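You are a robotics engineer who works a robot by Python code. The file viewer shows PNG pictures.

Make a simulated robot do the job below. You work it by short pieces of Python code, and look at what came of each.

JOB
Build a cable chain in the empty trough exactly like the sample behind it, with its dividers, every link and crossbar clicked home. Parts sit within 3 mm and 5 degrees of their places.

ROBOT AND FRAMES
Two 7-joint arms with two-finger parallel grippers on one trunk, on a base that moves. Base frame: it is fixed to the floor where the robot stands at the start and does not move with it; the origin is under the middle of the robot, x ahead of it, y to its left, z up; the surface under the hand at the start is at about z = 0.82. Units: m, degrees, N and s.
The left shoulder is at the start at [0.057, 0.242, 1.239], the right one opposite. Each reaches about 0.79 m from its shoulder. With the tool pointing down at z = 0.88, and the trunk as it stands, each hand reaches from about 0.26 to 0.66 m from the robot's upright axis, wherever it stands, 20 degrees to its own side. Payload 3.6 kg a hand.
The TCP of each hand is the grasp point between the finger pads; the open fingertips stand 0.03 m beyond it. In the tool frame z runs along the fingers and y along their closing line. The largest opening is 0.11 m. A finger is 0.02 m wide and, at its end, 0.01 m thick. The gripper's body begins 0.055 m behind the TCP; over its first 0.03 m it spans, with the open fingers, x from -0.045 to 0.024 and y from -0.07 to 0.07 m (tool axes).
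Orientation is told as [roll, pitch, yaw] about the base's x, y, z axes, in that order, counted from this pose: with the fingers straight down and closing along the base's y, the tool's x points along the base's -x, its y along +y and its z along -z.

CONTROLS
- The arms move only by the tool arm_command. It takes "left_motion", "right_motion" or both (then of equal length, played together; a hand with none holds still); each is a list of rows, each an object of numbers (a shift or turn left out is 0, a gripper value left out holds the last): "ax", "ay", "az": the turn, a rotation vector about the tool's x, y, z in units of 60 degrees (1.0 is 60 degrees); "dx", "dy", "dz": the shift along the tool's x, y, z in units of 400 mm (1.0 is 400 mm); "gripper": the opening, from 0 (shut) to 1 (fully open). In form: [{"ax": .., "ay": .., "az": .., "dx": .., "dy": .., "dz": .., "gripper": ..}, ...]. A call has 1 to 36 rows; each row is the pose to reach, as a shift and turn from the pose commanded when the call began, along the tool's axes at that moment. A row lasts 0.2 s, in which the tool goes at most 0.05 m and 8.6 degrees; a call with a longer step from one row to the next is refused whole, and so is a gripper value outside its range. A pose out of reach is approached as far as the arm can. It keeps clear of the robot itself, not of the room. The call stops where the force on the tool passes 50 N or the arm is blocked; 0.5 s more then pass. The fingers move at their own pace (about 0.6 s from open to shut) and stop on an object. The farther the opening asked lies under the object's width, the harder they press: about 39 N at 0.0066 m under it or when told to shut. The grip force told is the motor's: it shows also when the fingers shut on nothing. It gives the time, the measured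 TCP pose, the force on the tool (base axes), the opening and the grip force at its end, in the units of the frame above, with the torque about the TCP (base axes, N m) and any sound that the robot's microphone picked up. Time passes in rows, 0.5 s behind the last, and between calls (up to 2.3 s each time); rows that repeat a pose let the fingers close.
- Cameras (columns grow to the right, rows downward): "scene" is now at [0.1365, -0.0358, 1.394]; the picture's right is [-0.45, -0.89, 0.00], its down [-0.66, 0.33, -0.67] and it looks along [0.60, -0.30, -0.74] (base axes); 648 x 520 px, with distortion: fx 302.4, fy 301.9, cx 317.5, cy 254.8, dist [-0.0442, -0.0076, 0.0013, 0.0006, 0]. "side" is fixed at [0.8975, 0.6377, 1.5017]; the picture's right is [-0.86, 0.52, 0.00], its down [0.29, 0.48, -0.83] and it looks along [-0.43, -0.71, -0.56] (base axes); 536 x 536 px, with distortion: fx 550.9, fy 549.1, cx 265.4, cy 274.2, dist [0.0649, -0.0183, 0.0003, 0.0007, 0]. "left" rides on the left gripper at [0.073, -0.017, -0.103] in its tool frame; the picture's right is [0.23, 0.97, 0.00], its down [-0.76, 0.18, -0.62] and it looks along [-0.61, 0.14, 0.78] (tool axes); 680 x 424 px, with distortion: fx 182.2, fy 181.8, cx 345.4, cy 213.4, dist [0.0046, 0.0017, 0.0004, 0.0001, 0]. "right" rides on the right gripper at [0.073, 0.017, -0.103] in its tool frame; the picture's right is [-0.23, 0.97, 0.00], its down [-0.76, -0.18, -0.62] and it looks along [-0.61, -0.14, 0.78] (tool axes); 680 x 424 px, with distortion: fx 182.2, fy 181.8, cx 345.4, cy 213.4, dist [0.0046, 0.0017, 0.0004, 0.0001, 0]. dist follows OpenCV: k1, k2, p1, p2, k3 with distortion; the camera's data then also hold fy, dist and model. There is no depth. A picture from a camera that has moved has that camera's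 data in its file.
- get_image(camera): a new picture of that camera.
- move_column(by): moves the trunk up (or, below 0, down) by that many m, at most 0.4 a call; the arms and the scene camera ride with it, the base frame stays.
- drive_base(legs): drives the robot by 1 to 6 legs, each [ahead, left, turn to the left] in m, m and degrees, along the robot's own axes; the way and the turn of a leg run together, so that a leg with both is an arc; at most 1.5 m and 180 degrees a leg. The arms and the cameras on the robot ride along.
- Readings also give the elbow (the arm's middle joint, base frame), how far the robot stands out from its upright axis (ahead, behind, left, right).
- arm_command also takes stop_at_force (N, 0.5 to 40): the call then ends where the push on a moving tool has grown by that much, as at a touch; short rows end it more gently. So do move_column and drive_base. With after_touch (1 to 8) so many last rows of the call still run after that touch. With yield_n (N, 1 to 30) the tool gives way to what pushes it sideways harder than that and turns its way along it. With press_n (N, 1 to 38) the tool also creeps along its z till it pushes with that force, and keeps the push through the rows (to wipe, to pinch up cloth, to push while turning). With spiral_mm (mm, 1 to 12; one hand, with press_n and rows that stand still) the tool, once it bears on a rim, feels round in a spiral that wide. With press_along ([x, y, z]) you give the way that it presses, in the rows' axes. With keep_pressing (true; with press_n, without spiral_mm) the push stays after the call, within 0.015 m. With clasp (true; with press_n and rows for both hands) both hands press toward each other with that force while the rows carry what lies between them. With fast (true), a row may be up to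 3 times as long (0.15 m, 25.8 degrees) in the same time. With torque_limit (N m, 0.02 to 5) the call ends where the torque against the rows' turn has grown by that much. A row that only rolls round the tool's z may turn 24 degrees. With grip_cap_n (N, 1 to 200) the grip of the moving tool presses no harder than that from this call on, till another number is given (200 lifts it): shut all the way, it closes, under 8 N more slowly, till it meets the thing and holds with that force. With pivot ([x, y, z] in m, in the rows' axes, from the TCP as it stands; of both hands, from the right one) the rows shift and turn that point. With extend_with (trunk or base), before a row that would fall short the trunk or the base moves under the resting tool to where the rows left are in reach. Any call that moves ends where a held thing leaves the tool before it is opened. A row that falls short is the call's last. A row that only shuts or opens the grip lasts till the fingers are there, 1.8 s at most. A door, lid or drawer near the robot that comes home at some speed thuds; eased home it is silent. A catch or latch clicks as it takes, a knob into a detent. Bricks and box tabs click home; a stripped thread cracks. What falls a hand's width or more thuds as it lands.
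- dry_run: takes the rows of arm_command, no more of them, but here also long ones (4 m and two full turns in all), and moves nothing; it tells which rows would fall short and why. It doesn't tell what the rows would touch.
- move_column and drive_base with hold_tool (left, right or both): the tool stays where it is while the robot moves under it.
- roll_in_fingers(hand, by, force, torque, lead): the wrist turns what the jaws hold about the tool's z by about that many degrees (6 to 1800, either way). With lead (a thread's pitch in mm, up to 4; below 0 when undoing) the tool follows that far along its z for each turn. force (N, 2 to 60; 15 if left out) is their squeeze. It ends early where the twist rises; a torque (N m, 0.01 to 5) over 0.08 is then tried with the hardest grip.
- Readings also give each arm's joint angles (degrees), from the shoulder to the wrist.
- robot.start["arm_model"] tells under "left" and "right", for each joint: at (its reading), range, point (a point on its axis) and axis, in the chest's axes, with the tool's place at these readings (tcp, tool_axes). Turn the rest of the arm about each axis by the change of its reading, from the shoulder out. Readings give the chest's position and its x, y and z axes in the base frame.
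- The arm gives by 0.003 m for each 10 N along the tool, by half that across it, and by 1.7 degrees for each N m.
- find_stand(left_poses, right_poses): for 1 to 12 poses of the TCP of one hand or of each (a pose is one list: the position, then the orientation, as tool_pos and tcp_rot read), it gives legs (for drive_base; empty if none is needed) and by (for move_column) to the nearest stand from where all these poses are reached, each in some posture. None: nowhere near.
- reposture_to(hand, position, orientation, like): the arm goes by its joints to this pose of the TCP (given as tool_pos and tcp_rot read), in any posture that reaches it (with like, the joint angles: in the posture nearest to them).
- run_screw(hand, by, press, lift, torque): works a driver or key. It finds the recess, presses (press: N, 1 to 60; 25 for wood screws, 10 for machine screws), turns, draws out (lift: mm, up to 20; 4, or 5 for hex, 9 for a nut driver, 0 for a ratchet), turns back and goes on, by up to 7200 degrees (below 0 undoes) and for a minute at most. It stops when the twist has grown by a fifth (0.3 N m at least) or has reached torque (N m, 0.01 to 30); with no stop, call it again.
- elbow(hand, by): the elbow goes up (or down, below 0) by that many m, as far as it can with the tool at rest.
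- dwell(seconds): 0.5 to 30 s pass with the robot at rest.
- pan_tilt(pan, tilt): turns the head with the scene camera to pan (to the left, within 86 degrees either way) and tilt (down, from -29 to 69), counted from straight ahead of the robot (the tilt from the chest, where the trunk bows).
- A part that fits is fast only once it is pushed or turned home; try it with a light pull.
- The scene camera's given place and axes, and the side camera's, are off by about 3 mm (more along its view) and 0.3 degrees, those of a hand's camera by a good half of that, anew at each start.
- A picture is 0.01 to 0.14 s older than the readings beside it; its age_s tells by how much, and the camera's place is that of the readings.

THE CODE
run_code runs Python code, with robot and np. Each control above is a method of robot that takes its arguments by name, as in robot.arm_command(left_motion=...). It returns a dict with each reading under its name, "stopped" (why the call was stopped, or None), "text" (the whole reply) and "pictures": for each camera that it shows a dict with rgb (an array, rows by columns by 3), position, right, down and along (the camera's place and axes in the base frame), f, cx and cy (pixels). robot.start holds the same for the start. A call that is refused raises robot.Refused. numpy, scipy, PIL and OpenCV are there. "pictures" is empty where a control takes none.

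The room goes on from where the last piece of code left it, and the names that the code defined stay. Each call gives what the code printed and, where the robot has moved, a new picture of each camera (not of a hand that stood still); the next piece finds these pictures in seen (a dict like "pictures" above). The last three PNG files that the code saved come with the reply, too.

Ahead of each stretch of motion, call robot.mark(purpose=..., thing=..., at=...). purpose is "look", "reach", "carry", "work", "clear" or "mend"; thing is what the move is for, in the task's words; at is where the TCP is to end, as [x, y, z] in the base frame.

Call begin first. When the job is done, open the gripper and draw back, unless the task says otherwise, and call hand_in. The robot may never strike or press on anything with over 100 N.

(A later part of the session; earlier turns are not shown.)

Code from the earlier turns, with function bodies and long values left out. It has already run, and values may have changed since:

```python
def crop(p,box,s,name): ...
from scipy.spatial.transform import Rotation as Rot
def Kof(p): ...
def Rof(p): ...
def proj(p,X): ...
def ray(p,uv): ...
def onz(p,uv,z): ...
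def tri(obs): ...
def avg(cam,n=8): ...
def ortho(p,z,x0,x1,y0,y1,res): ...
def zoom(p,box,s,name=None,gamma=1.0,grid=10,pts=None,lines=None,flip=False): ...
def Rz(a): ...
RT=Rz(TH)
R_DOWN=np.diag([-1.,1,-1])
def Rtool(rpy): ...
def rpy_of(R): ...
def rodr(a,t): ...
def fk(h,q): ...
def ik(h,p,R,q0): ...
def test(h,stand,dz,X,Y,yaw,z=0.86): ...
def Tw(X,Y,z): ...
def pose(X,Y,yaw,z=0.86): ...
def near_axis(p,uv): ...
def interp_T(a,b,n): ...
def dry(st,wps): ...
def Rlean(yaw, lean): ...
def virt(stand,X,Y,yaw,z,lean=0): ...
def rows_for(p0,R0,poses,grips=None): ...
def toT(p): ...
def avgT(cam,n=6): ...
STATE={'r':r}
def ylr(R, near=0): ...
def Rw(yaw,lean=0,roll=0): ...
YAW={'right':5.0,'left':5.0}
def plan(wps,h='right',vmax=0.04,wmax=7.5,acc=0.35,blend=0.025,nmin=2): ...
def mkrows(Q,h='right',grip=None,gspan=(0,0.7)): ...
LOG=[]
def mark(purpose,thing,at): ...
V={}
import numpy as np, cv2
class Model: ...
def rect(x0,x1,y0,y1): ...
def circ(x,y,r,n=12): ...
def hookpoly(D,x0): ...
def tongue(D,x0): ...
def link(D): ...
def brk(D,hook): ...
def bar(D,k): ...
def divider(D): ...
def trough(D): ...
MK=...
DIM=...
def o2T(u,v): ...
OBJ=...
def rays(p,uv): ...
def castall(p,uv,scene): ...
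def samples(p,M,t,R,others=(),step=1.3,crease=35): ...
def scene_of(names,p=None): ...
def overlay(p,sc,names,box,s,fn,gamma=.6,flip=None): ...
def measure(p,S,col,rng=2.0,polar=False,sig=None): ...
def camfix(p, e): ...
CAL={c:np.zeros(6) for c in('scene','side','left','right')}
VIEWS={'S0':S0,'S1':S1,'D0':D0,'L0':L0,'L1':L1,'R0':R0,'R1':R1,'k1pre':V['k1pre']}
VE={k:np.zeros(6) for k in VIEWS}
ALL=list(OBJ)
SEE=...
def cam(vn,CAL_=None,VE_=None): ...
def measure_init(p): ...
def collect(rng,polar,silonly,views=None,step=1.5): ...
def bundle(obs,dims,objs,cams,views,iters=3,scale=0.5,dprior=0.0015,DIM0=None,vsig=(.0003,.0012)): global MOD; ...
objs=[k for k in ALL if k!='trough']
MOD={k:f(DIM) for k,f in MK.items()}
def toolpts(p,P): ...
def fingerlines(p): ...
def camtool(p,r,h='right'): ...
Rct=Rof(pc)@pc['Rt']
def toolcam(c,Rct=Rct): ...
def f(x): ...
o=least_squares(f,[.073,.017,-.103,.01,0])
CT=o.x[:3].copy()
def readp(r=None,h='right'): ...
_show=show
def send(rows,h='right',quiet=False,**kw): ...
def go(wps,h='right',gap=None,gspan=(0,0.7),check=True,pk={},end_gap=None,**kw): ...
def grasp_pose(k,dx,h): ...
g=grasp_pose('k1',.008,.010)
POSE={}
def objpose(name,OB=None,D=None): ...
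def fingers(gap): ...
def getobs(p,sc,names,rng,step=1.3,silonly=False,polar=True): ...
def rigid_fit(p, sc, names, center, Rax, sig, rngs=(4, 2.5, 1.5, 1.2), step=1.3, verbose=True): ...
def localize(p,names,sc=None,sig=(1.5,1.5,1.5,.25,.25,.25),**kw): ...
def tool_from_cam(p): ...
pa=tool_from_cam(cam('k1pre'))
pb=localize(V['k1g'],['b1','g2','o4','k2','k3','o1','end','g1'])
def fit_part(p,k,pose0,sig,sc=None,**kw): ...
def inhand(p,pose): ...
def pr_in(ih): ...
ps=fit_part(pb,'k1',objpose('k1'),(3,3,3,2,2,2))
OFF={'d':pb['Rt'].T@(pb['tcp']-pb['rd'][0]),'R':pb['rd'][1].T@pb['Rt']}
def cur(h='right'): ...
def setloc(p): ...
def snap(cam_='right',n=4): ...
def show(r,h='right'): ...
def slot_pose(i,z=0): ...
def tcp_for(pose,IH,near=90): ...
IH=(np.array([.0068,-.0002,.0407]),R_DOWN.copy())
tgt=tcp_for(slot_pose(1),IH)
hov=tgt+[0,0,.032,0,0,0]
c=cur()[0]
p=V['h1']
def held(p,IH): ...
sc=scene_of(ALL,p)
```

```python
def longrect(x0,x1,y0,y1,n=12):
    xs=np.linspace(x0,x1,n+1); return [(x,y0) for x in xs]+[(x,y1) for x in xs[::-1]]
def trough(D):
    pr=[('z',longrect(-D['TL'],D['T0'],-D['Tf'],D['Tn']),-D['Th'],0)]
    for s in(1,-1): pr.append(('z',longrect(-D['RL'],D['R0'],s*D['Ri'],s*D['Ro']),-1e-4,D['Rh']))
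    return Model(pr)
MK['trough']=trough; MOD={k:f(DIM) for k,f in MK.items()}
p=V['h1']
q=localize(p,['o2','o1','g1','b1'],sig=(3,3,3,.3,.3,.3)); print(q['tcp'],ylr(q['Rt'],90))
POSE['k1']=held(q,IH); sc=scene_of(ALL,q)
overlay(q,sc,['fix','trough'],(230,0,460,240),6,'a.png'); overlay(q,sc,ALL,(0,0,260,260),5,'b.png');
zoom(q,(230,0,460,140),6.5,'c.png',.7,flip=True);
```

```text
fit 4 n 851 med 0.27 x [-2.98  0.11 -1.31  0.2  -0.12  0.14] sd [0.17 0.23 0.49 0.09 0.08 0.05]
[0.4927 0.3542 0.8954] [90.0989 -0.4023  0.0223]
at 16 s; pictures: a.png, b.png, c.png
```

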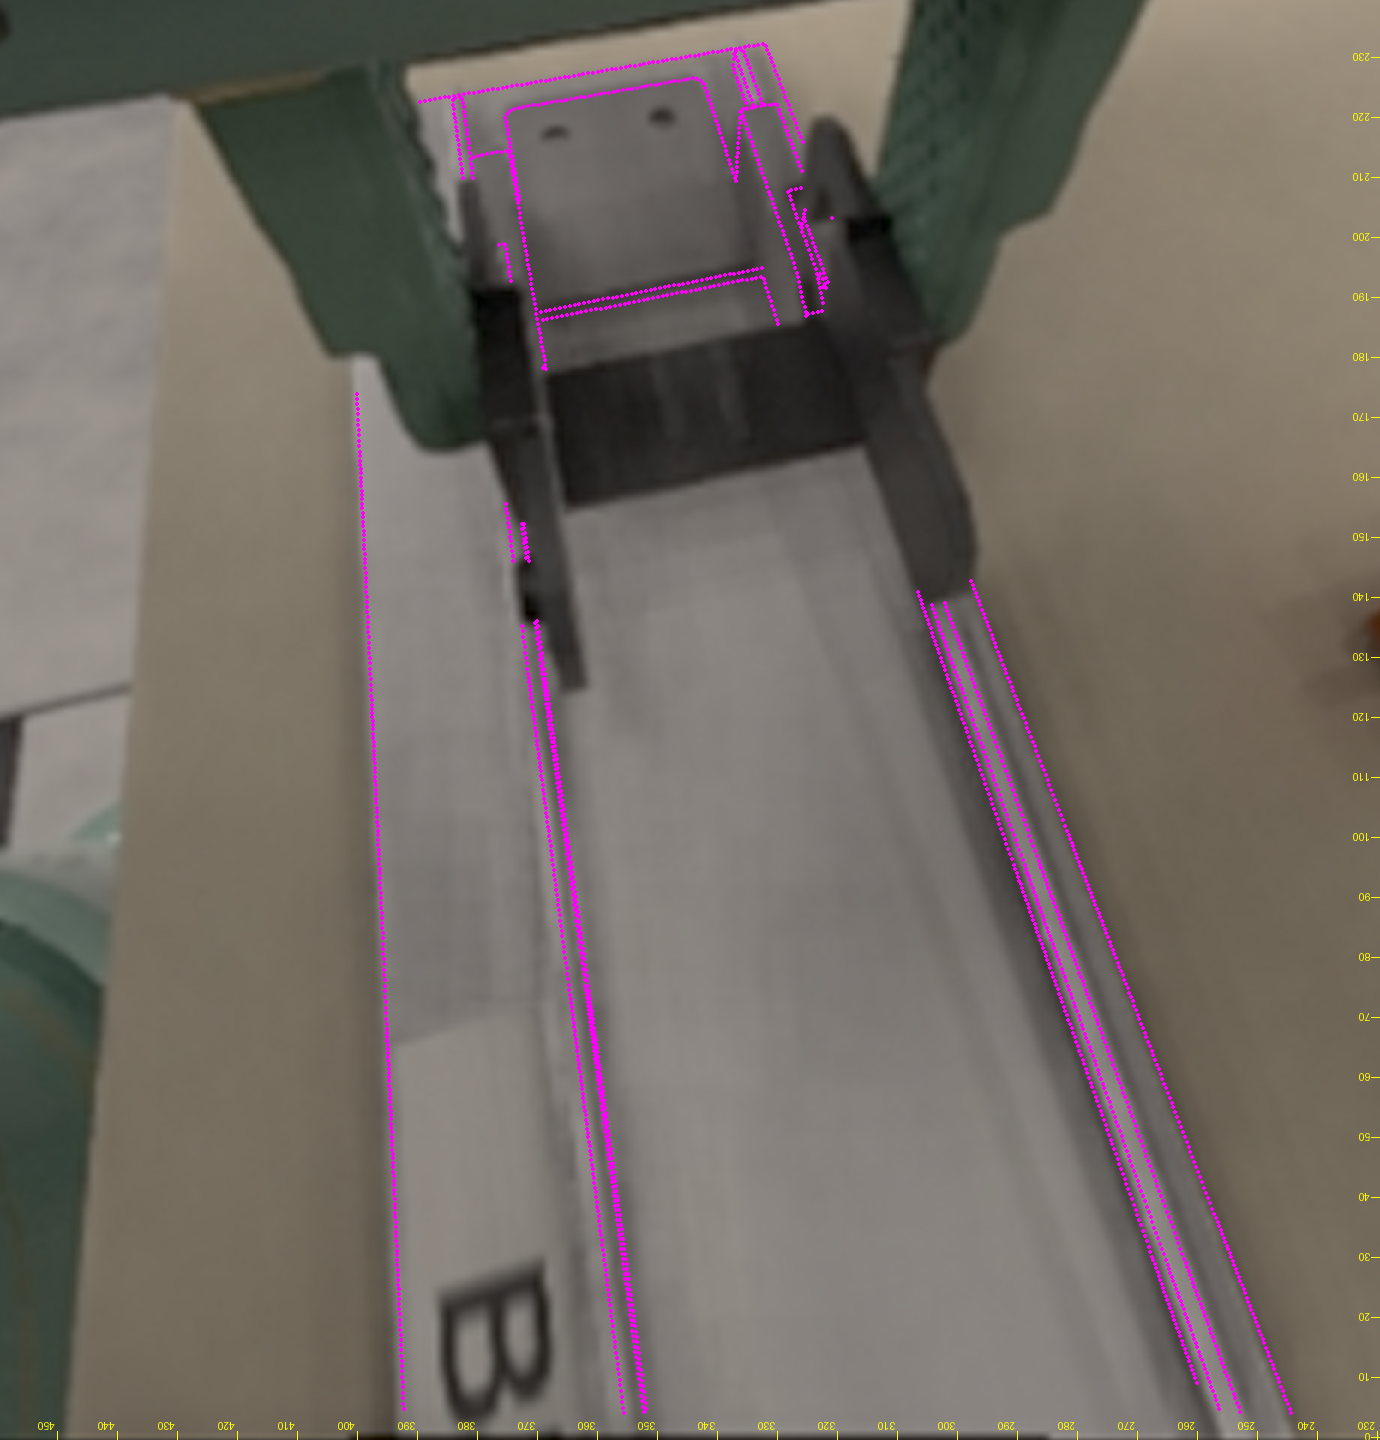

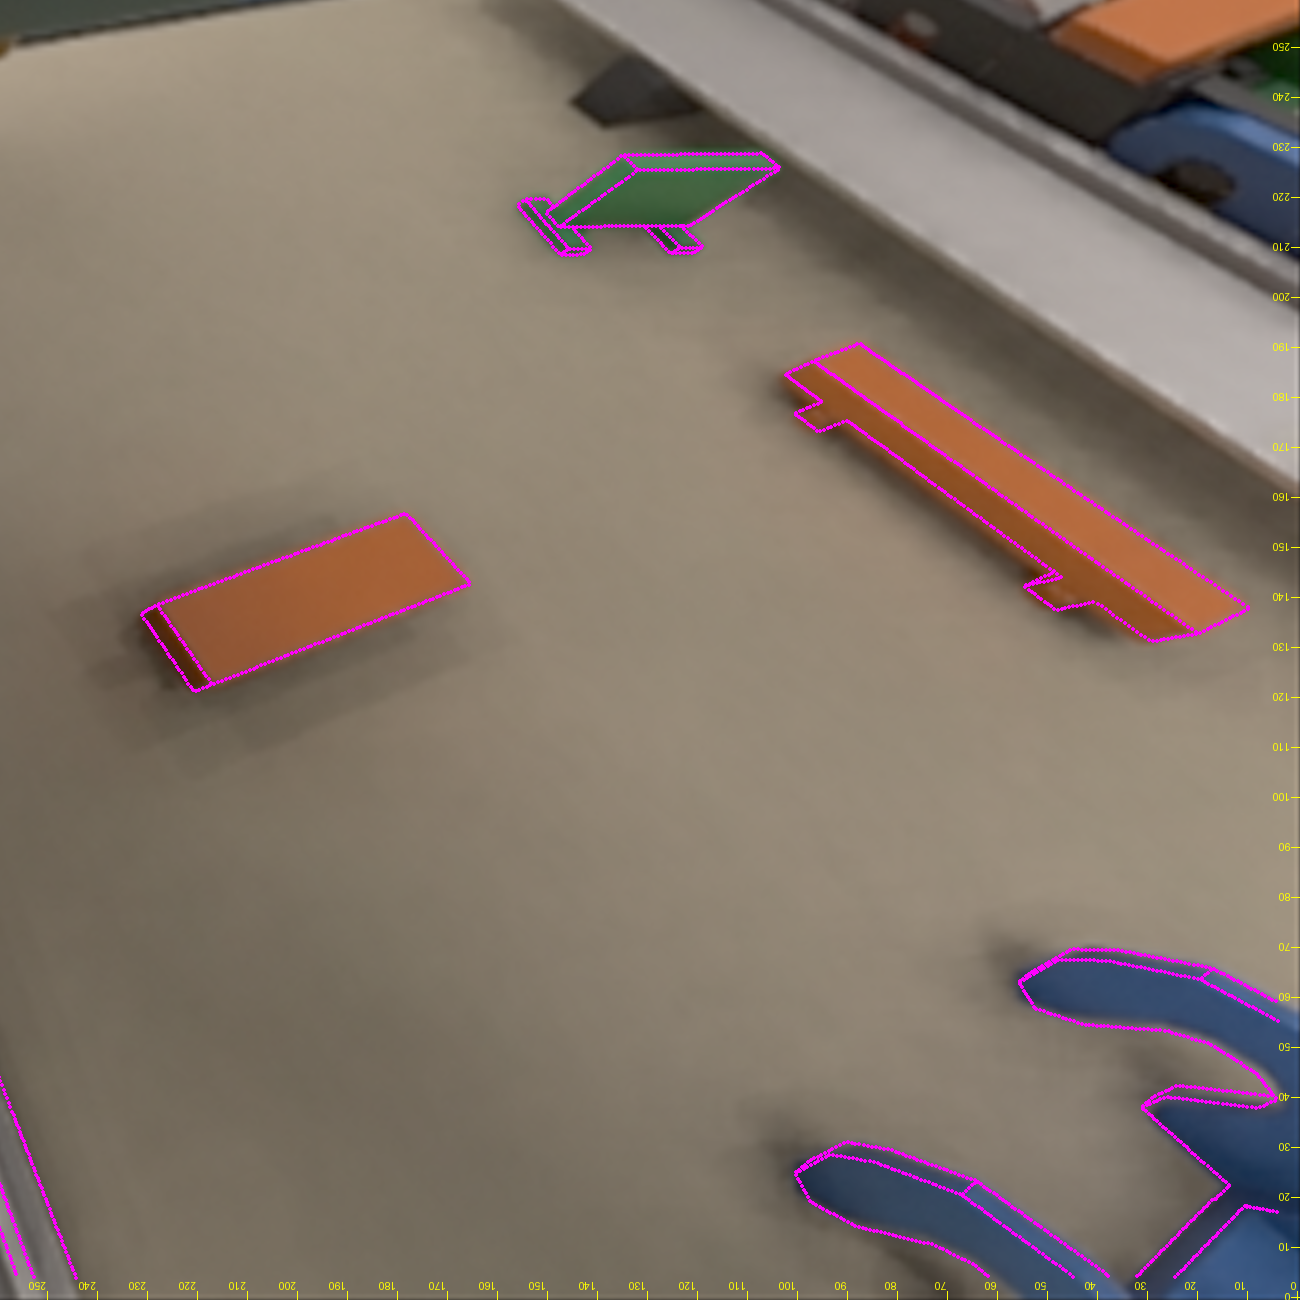

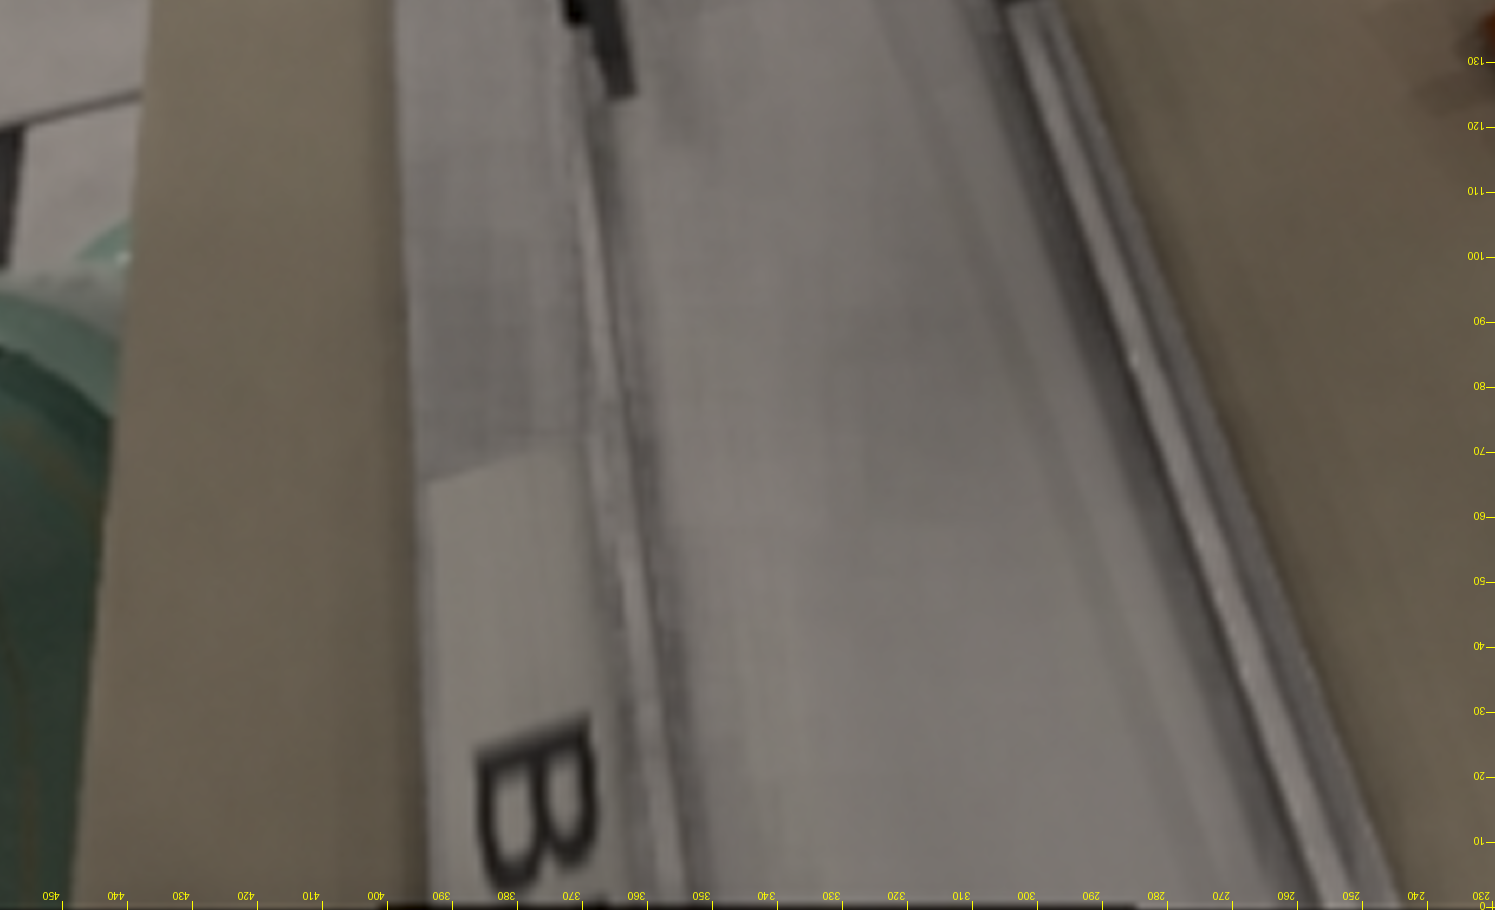

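```python
OFF['d']=np.zeros(3)
for vn in VIEWS: VIEWS[vn]['pose']={}
def addview(vn,p,see):
    q=dict(p); q['cam0']=q['cam']; q['pose']=dict(POSE); q['free']=True; VIEWS[vn]=q; VE[vn]=np.zeros(6); SEE[vn]=see
def cam(vn,CAL_=None,VE_=None):
    p=VIEWS[vn]; measure_init(p)
    if p.get('free'): return tool_from_cam(camfix(p,VE[vn]))
    q=camfix(p,CAL[p['cam']]+VE[vn]); return tool_from_cam(q) if p['cam']=='right' else q
def collect(rng,polar,silonly,views=None,step=1.5):
    obs=[]; keep=dict(POSE)
    for vn in views or VIEWS:
        POSE.clear(); POSE.update(VIEWS[vn]['pose'])
        p=cam(vn); sc=scene_of(ALL,p)
        for k in SEE[vn]:
            if k in POSE: continue
            S=samples(p,*sc[k],[v for j,v in sc.items() if j!=k],step=step*(2 if k=='trough' else 1))
            if S is None or len(S['u'])<5: continue
            off,w=measure(p,S,k[0],rng,polar and k!='fix')
            m=(w>0.05)&(S['sil'] if silonly else True)
            if m.sum()<4: continue
            obs.append(dict(v=vn,k=k,A=S['A'][m],B=S['B'][m],fr=S['fr'][m][:,None],n=S['n'][m],t=(S['u']+off[:,None]*S['n'])[m],w=np.sqrt(w[m])*np.where(S['sil'][m],1,.7)))
    POSE.clear(); POSE.update(keep); return obs
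def rebundle(dims,rngs=(1.5,1.2)):
    for rng in rngs:
        obs=collect(rng,True,False,step=1.7); keep=dict(POSE); POSE.clear()
        free=[v for v in VIEWS if VIEWS[v].get('free')]
        try: out=bundle(obs,dims,objs,list(CAL),list(VIEWS),iters=2,scale=rng/4,DIM0=dict(DIM),vsig=(.0008,.002),dprior=.001)
        finally: POSE.update(keep)
        print(out[:2])
addview('h1',q,['o2','o1','g1','b1','fix','trough'])
addview('k1g',pb,['b1','g2','o4','k2','k3','o1','end','g1','y2','g4']); VIEWS['k1g']['pose']={'k1':ps}
dims=[k for k in DIM if k not in('P','r0','r1','rh','rx','l1','l2','Ri','Ro','Rh')]
rebundle(dims)
print({k:round(float(v)*1000,2) for k,v in DIM.items()}); print(OBJ['fix'])
q=cam('h1'); print(q['tcp'],ylr(q['Rt'],90))
sc=scene_of(ALL,q)
for names in (['fix'],['fix','trough'],['trough']):
    z=localize(q,names,sc,sig=(1,1,.4,.1,.1,.1),rngs=(1.5,1.2)); print(z['tcp'])
ps1=fit_part(q,'k1',held(q,IH),(1,1,.3,.5,.5,.5)); pr_in(inhand(q,ps1))
```

```text
(np.float64(0.22315791999730533), 21904)
(np.float64(0.20773331940667566), 21543)
{'P': 46.0, 'wi': 21.13, 'wt': 24.2, 'wh': 24.85, 'wo': 27.88, 'wp': 27.43, 'm': 9.88, 'Hp': 25.39, 'Hs': 25.37, 'Hl': 28.39, 'l1': 8.3, 'l2': 6.8, 'zp': 12.47, 'rp': 3.45, 'slot': 3.74, 'sch': 1.91, 'hb': 0.44, 'xh': 34.45, 'he': 2.18, 'h1x': 1.75, 'h1z': 3.84, 'h2x': 7.84, 'xt': 34.19, 'te': 2.81, 't1x': 1.75, 't1z': 3.76, 't2x': 6.41, 'fx': 9.91, 'fh': 3.17, 'rx': 8.0, 'r0': 2.8, 'r1': 4.8, 'rh': 4.5, 'ex0': 9.81, 'ex1': 10.12, 'ex2': 10.24, 'eL': 39.11, 'ew': 21.0, 'eH': 25.34, 'efh': 3.33, 'fx0': 9.97, 'fx1': 9.93, 'fx2': 10.09, 'fL': 39.23, 'ow': 6.77, 'yw': 4.69, 'ot': 5.89, 'yt': 3.74, 'bl': 27.73, 'b0': 5.9, 'b1': 12.01, 'bt0': 16.4, 'bt1': 20.95, 'dl': 15.69, 'd0': 3.93, 'd1': 24.58, 'dt': 2.29, 'df0': 10.63, 'df1':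 15.88, 'dfw': 7.78, 'dfh': 3.01, 'TL': 416.12, 'T0': 48.1, 'Tf': 37.98, 'Tn': 54.15, 'Th': 3.68, 'RL': 411.78, 'R0': 42.88, 'Ri': 29.2, 'Ro': 31.2, 'Rh': 5.0, 'ZT': 821.04}
['fix', np.float64(0.49343654758734046), np.float64(0.39593669348427335), np.float64(90.11772868173864)]
[0.4927 0.3542 0.8952] [90.0672 -0.4108 -0.0204]
  fit ['fix'] n 262 med 0.25 x [-0.54  0.36  0.09  0.01  0.01 -0.  ] sd [0.22 0.34 0.35 0.1  0.1  0.1 ]
[0.4933 0.3538 0.8951]
  fit ['fix', 'trough'] n 999 med 0.51 x [ 0.21  0.34  0.11 -0.02 -0.02  0.1 ] sd [0.16 0.33 0.29 0.09 0.1  0.07]
[0.4925 0.3538 0.8951]
  fit ['trough'] n 736 med 0.46 x [ 0.58 -0.09 -0.2   0.01 -0.01  0.  ] sd [0.18 0.55 0.3  0.09 0.1  0.08]
[0.4922 0.3543 0.8954]
  fit ['k1'] n 528 med 0.21 x [-0.24 -0.1   0.07 -0.04 -0.08 -0.04] sd [0.12 0.1  0.2  0.27 0.32 0.14]
  in hand (mm) [ 7.04 -0.3  40.63] rot [-0.04 -0.08 -0.04]
at 16 s; pictures: none, as the robot has not moved
```

```python
def blob(p,u,v,r=4):
    g=p['f32'].mean(2); a=g[v-r:v+r+1,u-r:u+r+1]; bg=np.median(np.r_[a[0],a[-1],a[:,0],a[:,-1]]); w=np.clip(bg-a-4,0,None); yy,xx=np.mgrid[v-r:v+r+1,u-r:u+r+1]
    return np.array([(w*xx).sum()/w.sum(),(w*yy).sum()/w.sum()])
zt=DIM['ZT']+DIM['Th']
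H=[onz(q,blob(q,*uv),zt+.002) for uv in((367,217),(349,220))]; print(H,np.mean(H,0))
for vn,uvs in(('D0',((267,459),(281,457))),('S1',None)):
    c=cam(vn)
    if uvs is None: uvs=[tuple(np.round(proj(c,h)).astype(int)) for h in H]
    H2=[onz(c,blob(c,*uv,r=3),zt+.002) for uv in uvs]; print(vn,H2,np.mean(H2,0))
POSE['k1']=ps1; sc=scene_of(ALL,q)
overlay(q,sc,['fix','trough'],(315,175,390,235),18,'a.png',gamma=.8);
zoom(q,(315,175,390,235),18,'b.png',.9,flip=True);
```

```text
[array([0.4818, 0.4266, 0.8267]), array([0.5042, 0.4261, 0.8267])] [0.493  0.4263 0.8267]
D0 [array([0.504 , 0.422 , 0.8267]), array([0.4821, 0.4215, 0.8267])] [0.4931 0.4217 0.8267]
S1 [array([0.4832, 0.426 , 0.8267]), array([0.5057, 0.4256, 0.8267])] [0.4944 0.4258 0.8267]
at 16 s; pictures: a.png, b.png
```

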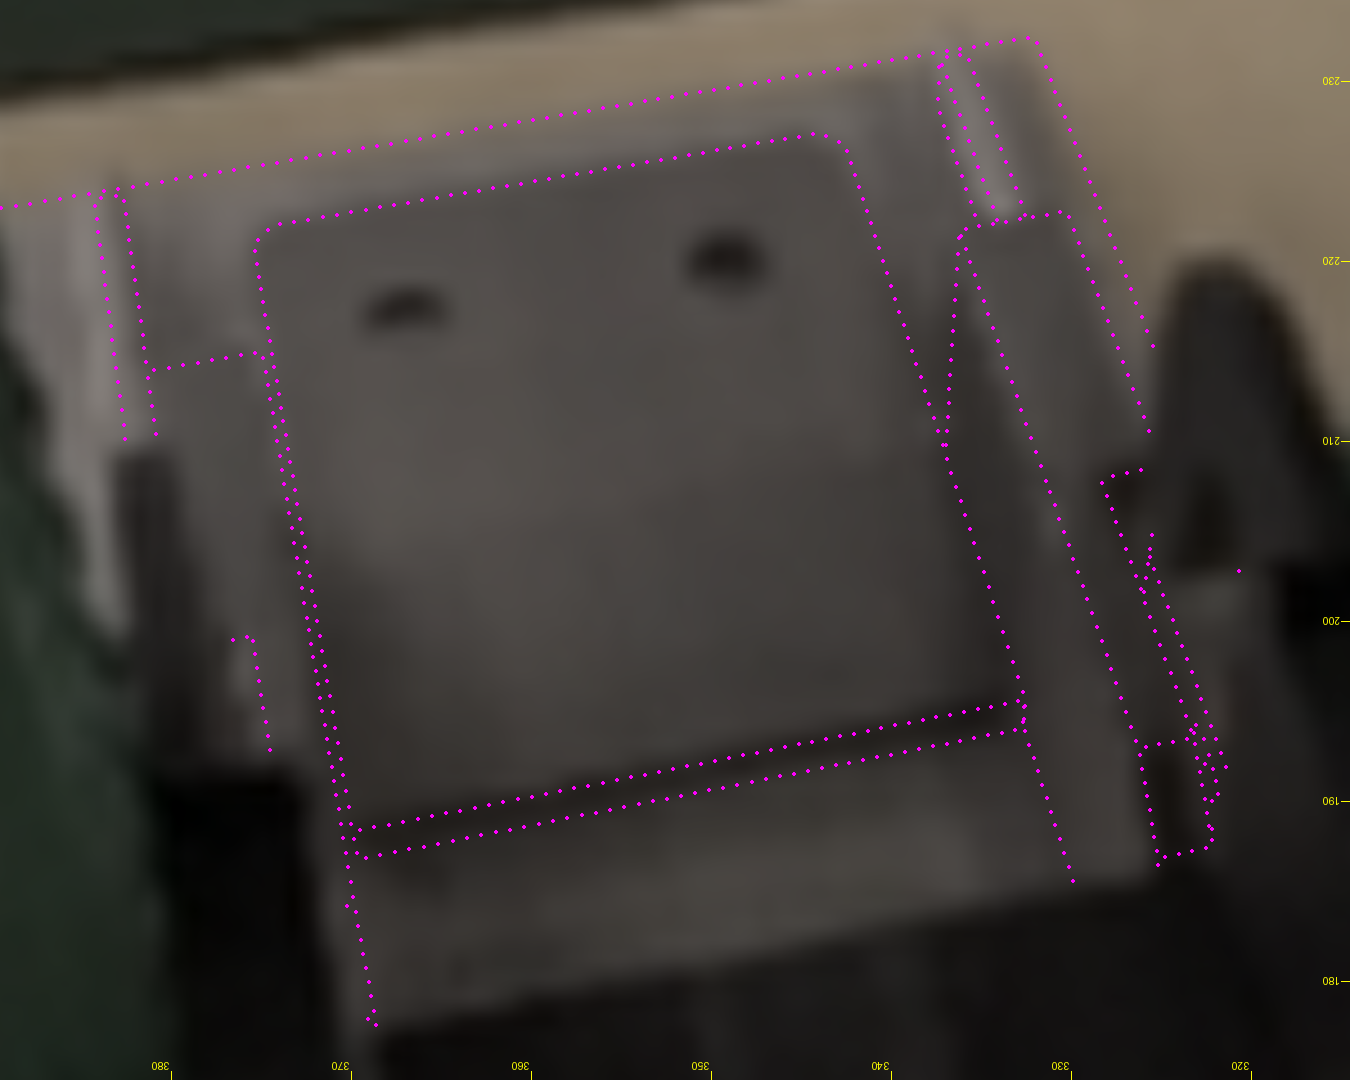

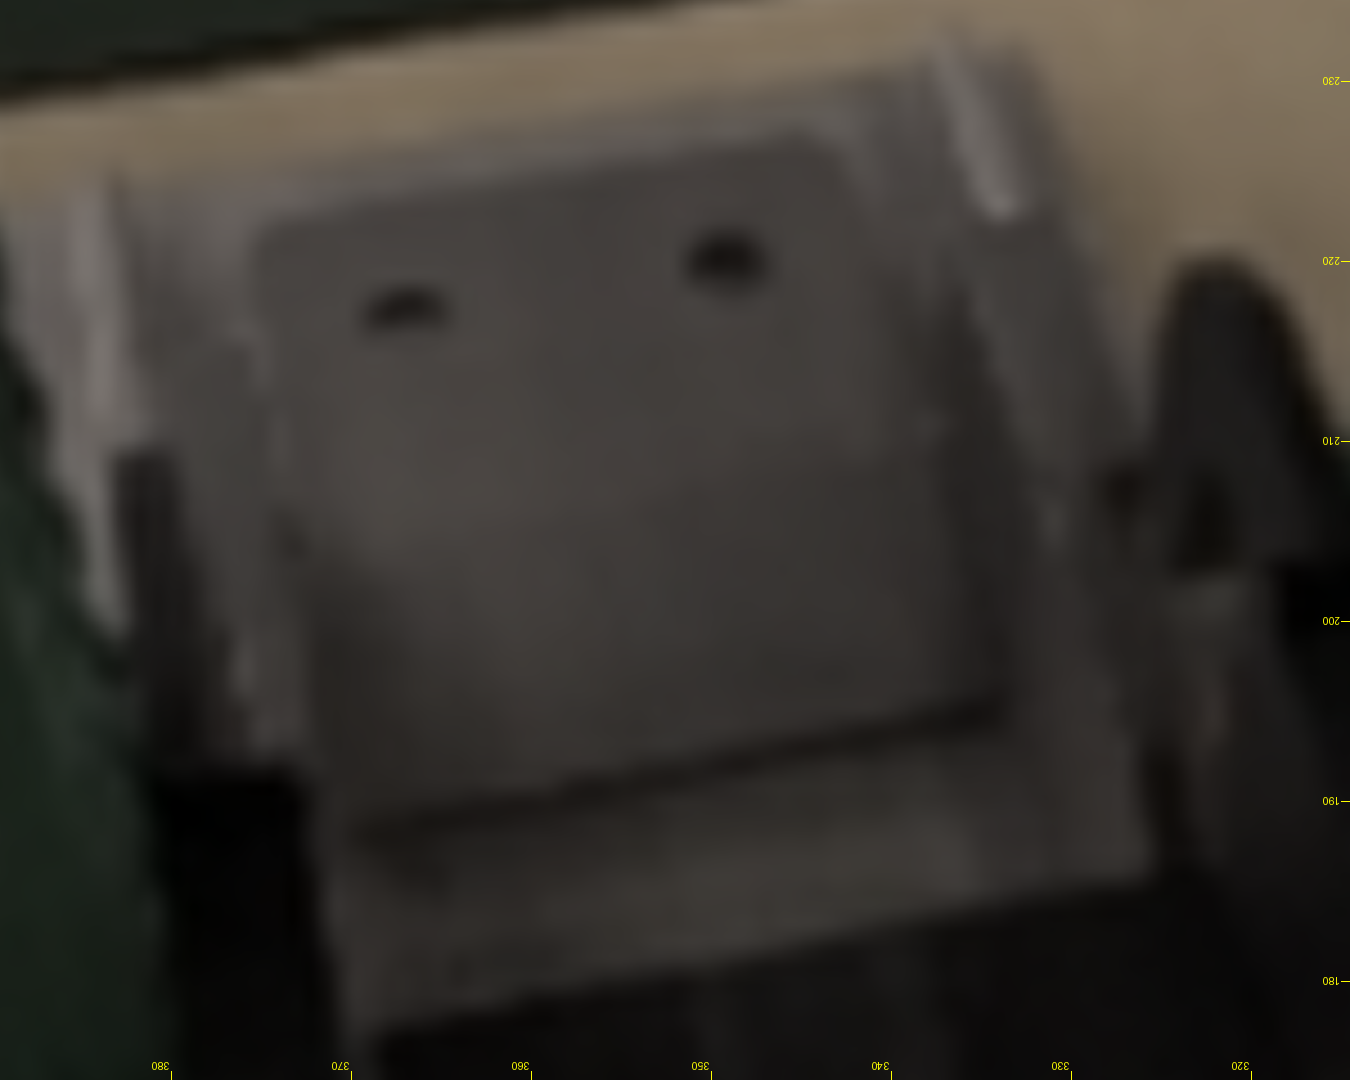

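```python
q2=dict(q); q2['tcp']=q['tcp']+[.0004,-.0001,0]; q2['position']=q['position']+[.0004,-.0001,0]
setloc(q2)
IH=(np.array([.0070,-.0003,.0406]),R_DOWN.copy())
tgt=tcp_for(slot_pose(1),IH); print(tgt, cur()[0]-tgt[:3])
mark('carry','first black link',tgt)
r=go([tgt+[0,0,.0275,0,0,0],tgt+[0,0,.001,0,0,0]],pk=dict(vmax=.004,blend=.002,acc=.5),stop_at_force=4)
print('dz',cur()[0]-tgt[:3])
p=snap(n=4); V['c1']=p; POSE['k1']=held(p,IH)
q=localize(p,['o2','o1','g1','b1','fix'],sig=(1.5,1.5,1.5,.3,.3,.3)); print(q['tcp']-tgt[:3],ylr(q['Rt'],90))
ps1=fit_part(q,'k1',held(q,IH),(1,1,1,1,1,1)); pr_in(inhand(q,ps1))
zoom(p,(270,110,420,240),10,'b.png',.55,flip=True);
```

```text
located [0.4931 0.3541 0.8952] [90.07 -0.41 -0.02] offw [1.69 1.7  3.71]
[ 0.4932  0.3569  0.8653 90.1177 -0.      0.    ] [-0.0001 -0.0029  0.0299]
t 18.4 T [0.4908 0.3565 0.8744] rpyT [-0.2  -0.3  90.34] F [ 0.1748 -1.4455 -1.3   ] M [-0.0723 -0.0087  0.05  ] gap 0.0554 gf 38.5 stop stopped in row 8 (right hand): the force on the tool changed by as much as was asked; the commanded pose now lies on the row's line, as far along as the tool got
   >> right joints allow a turn about the tool's z of: [120.0, -240.0] | stopped in row 8 (right hand): the force on the tool changed by as much as was asked; the commanded pose now lies on the row's line, as far along as the tool got
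   est [0.4925 0.3582 0.8781] [90.34  0.3  -0.2 ]
dz [-0.0007  0.0013  0.0128]
  fit 5 n 893 med 0.25 x [-0.72  0.15  1.66  0.32 -0.03  0.24] sd [0.12 0.17 0.26 0.1  0.06 0.04]
[-0.      0.0011  0.0111] [90.1008 -0.0187 -0.1692]
  fit ['k1'] n 508 med 0.21 x [-0.07  0.07  0.1  -0.09 -0.27 -0.04] sd [0.15 0.14 0.28 0.36 0.42 0.16]
  in hand (mm) [ 7.07 -0.23 40.5 ] rot [-0.09 -0.27 -0.04]
at 18 s; pictures: scene, right, side, b.png
```

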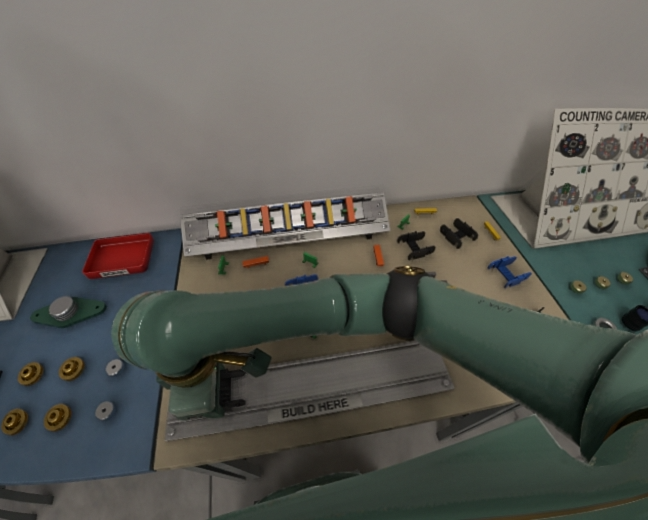

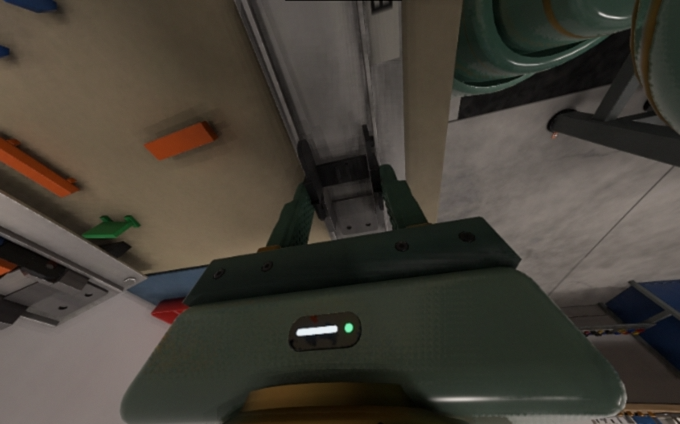

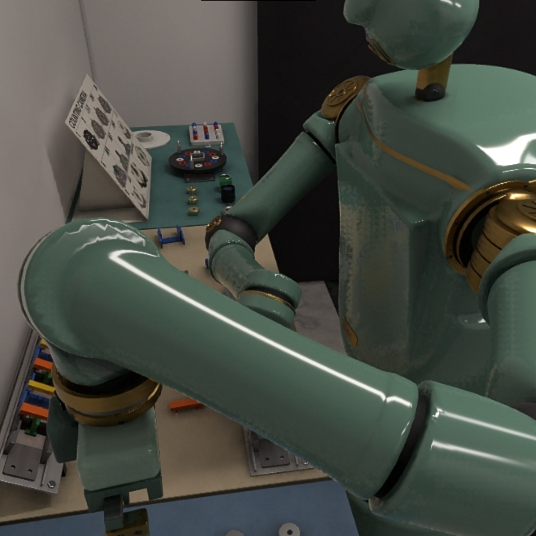

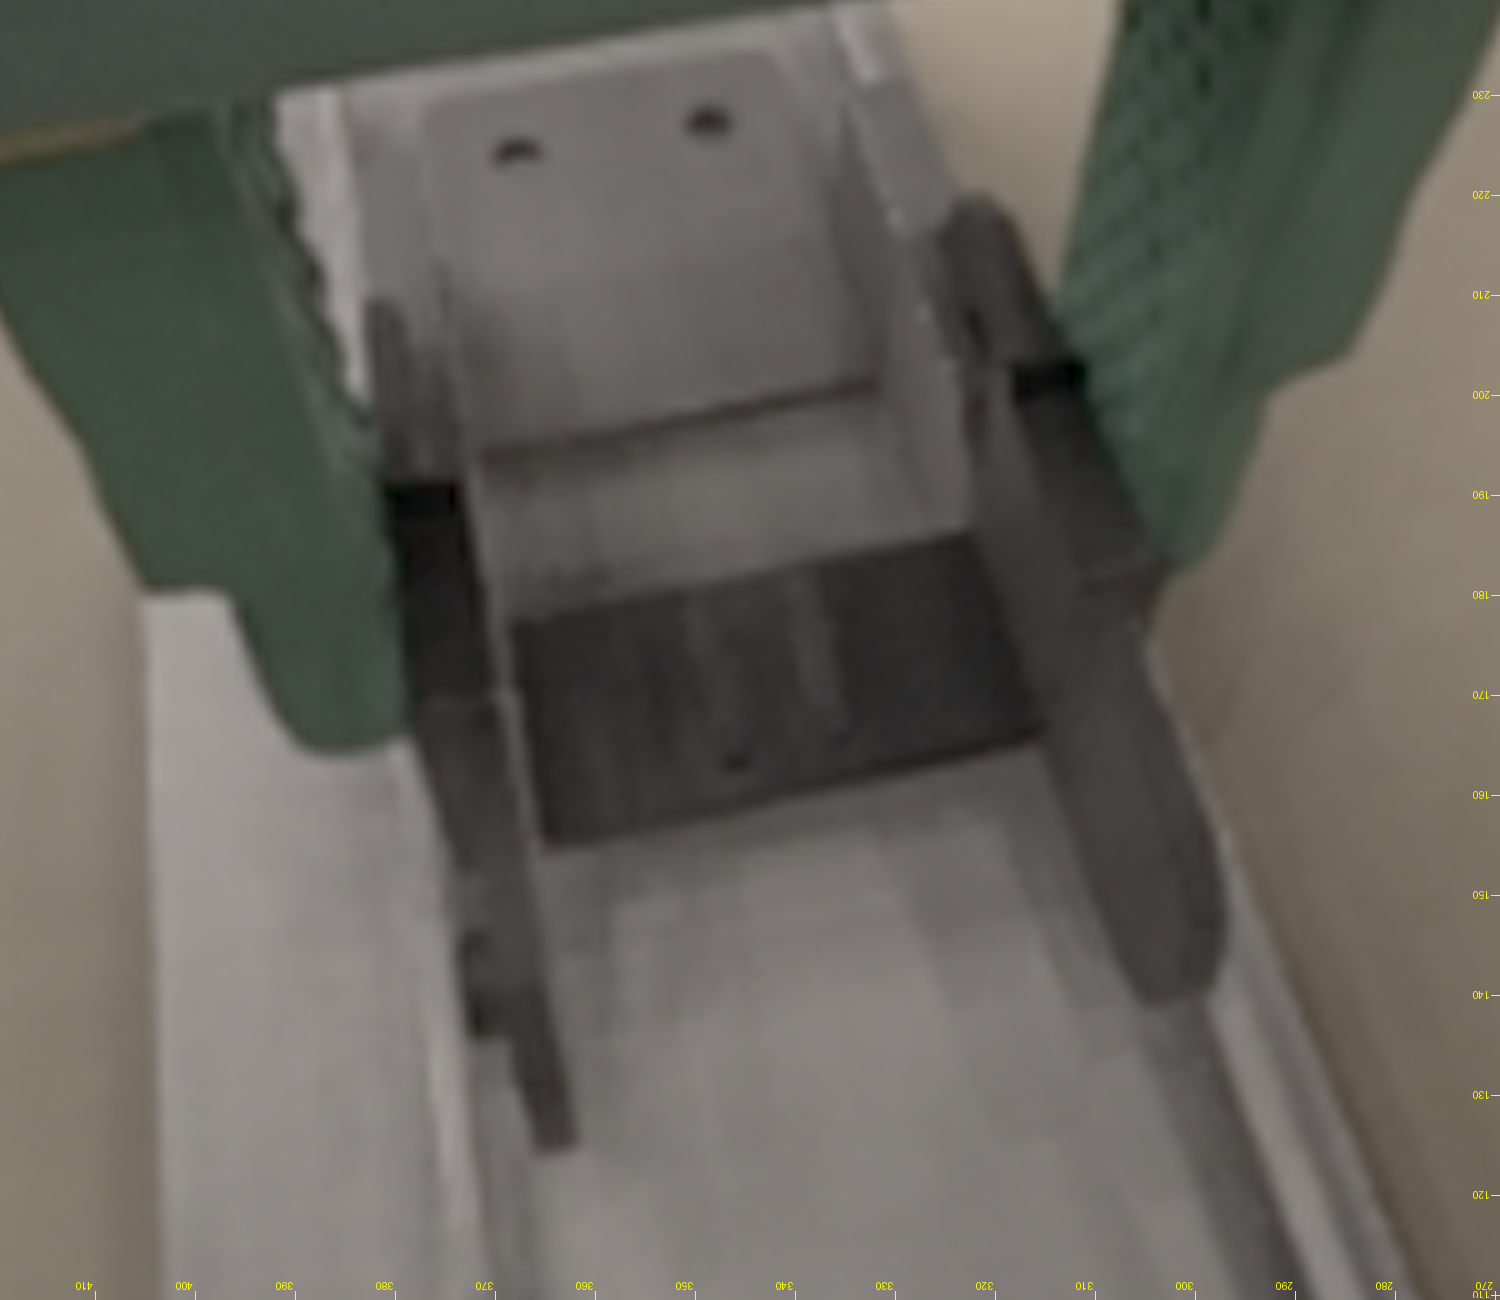

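```python
setloc(q)
mark('work','first black link',tgt)
r=go([tgt+[0,.0003,.009,0,0,0],tgt+[0,.0003,-.008,0,0,0]],pk=dict(vmax=.002,blend=.001,acc=.8),stop_at_force=26)
print(r['text'])
p=snap(n=4); V['c2']=p; POSE['k1']=held(p,IH)
q=localize(p,['o2','o1','g1','b1','fix'],sig=(1.5,1.5,2.5,.3,.3,.3)); print(q['tcp']-tgt[:3],ylr(q['Rt'],90))
ps1=fit_part(q,'k1',held(q,IH),(1,1,1,1,1,1)); pr_in(inhand(q,ps1)); print(ps1[0]-slot_pose(1)[0])
zoom(p,(270,110,420,240),10,'b.png',.55,flip=True);
```

```text
located [0.4932 0.3581 0.8764] [90.1  -0.02 -0.17] offw [2.41 1.53 2.05]
t 21.4 T [0.4895 0.3551 0.8636] rpyT [ 0.   -0.3  90.34] F [-3.5356 -6.8059  1.6   ] M [ 0.0272 -0.0645 -0.01  ] gap 0.0554 gf 39.1 stop stopped in row 11 (right hand): the force on the tool changed by as much as was asked; the commanded pose now lies on the row's line, as far along as the tool got
   >> right joints allow a turn about the tool's z of: [120.0, -230.0] | heard: snap | stopped in row 11 (right hand): the force on the tool changed by as much as was asked; the commanded pose now lies on the row's line, as far along as the tool got
   est [0.4919 0.3567 0.8656] [90.34  0.3   0.  ]
clock: 21.4
left_tool_pos: [0.8417, 0.3509, 1.1231]
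left_tcp_rot: [0.0, 0.1, -17.5]
left_contact_force: [0.4, 0.1, -0.2]
left_ft_torque: [-0.03, -0.02, 0.0]
left_finger_gap: 0.1101
left_finger_force: 0.1
left_joint angles: [106.0, 60.3, -77.5, 92.6, -138.9, 139.7, 159.8]
left_elbow: [0.6425, 0.5454, 1.2176]
right_tool_pos: [0.589, 0.1373, 0.8636]
right_tcp_rot: [0.0, -0.3, 67.5]
right_contact_force: [-5.9, -4.9, 1.6]
right_ft_torque: [0.0, -0.07, -0.01]
right_finger_gap: 0.0554
right_finger_force: 39.1
right_joint angles: [58.0, -4.2, -79.8, 98.7, 100.4, -134.5, 58.3]
right_elbow: [0.492, -0.13, 0.9914]
right joints allow a turn about the tool's z of: [120.0, -230.0]
trunk travel left (down, up): [-0.304, 0.459]
robot x, y, heading: [0.2539, 0.1461, -17.6]
stands out: [0.55, 0.32, 0.567, 0.3]
chest position: [0.3098, 0.1277, 1.1897]
chest axes: [[0.943, -0.2974, -0.1493], [0.3009, 0.9537, 0.0005], [0.1422, -0.0454, 0.9888]]
head pan, tilt: [-15.0, 50.1]
heard: snap
stopped in row 11 (right hand): the force on the tool changed by as much as was asked; the commanded pose now lies on the row's line, as far along as the tool got
  fit 5 n 818 med 0.21 x [-1.43 -0.5   0.68  0.25 -0.07  0.18] sd [0.11 0.15 0.22 0.12 0.05 0.04]
[ 0.0002  0.0002 -0.0004] [90.1571  0.0549  0.0715]
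  fit ['k1'] n 497 med 0.22 x [-0.17  0.11  0.3   0.09  0.1  -0.06] sd [0.15 0.14 0.29 0.35 0.43 0.17]
  in hand (mm) [ 7.17 -0.19 40.3 ] rot [ 0.09  0.1  -0.06]
[-0.      0.0001 -0.0001]
at 21 s; pictures: scene, right, side, b.png
```

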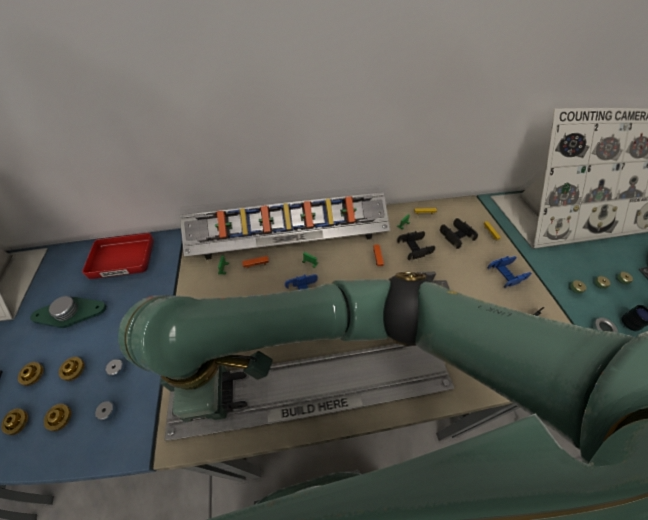

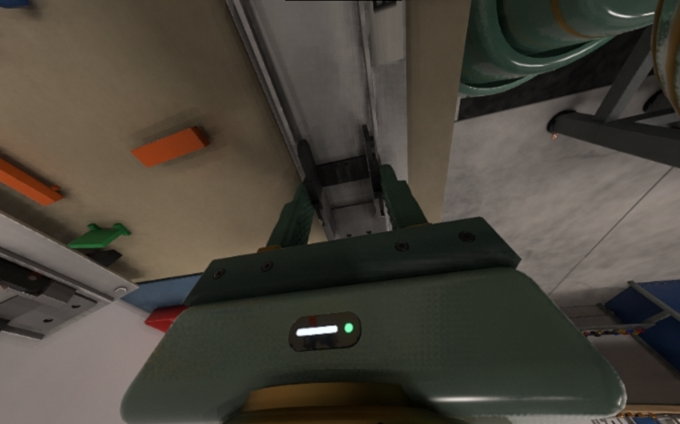

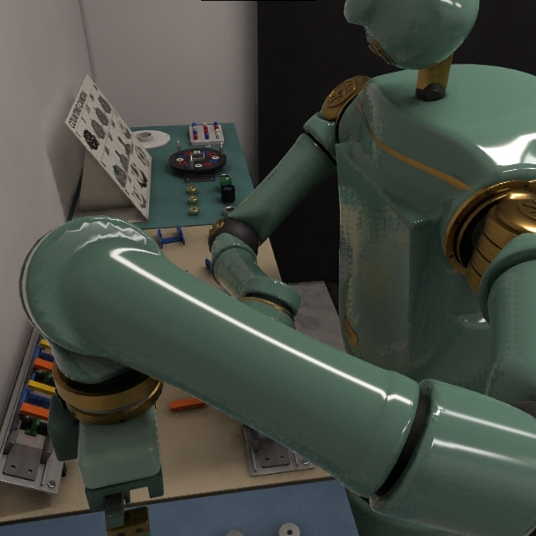

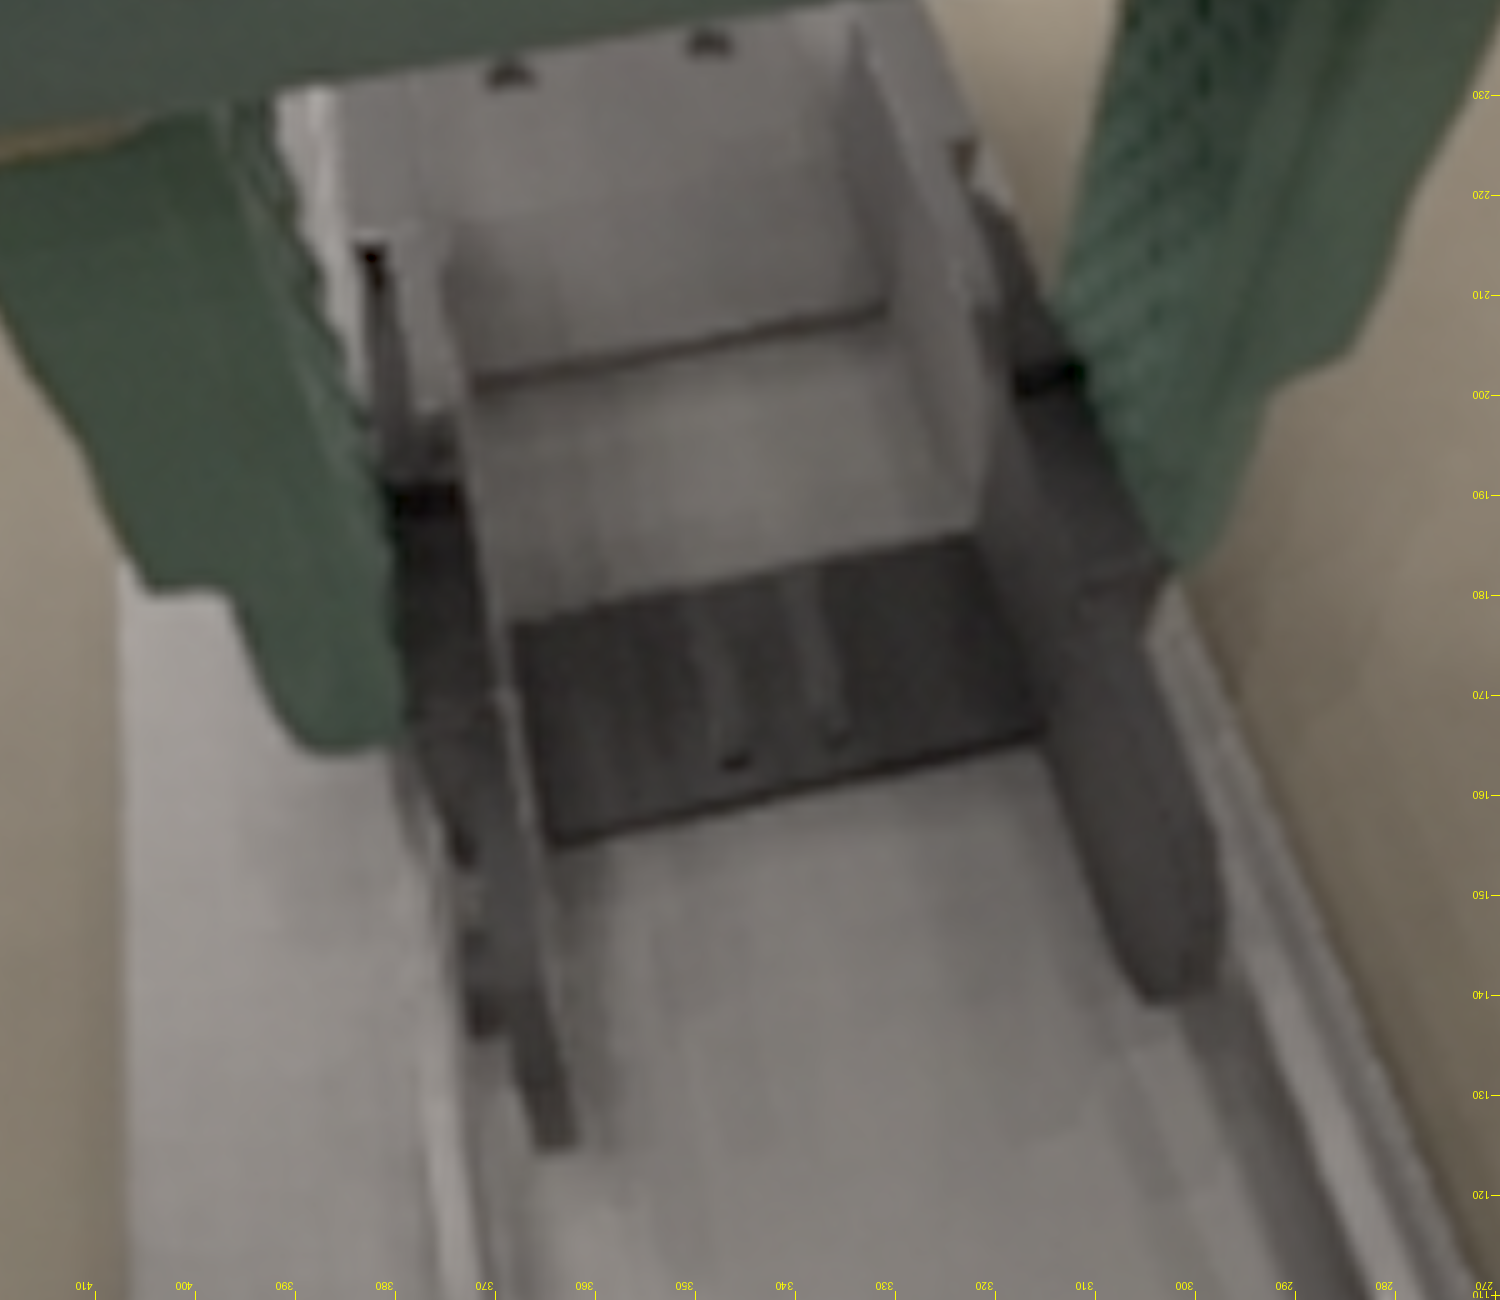

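```python
setloc(q)
def rel(dlist,grips=None,**kw):
    p0,R0=cur(); rows=rows_for(p0,R0,[(p0+np.array(d,float),R0) for d in dlist],grips); return send(rows,**kw)
def pull(thing,d=.0035,f=5,side=True):
    Fv=np.array(STATE['r']['right_contact_force'])@RT; s=np.r_[np.clip(Fv[:2]*0.00012,-.001,.001),0]*side
    z0=readp()[0][2]; mark('work',thing,cur()[0])
    r=rel([s*min(1,(i+1)/2)+[0,0,d*(i+1)/4] for i in range(4)],stop_at_force=f); print('  rose mm',round((readp()[0][2]-z0)*1000,1)); return r
r=pull('first black link',side=False)
```

```text
located [0.4934 0.3572 0.865 ] [90.16  0.05  0.07] offw [3.84 2.02 1.37]
t 22.6 T [0.4895 0.3551 0.8636] rpyT [ 0.   -0.3  90.34] F [-1.4308 -2.0132  1.6   ] M [ 0.0247 -0.033   0.01  ] gap 0.0554 gf 38.7 stop stopped in row 3 (right hand): the force on the tool changed by as much as was asked; the commanded pose now lies on the row's line, as far along as the tool got
   >> right joints allow a turn about the tool's z of: [120.0, -230.0] | stopped in row 3 (right hand): the force on the tool changed by as much as was asked; the commanded pose now lies on the row's line, as far along as the tool got
   est [0.4934 0.3572 0.865 ] [90.34  0.3   0.  ]
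  rose mm 0.0
at 23 s; pictures: scene, side
```

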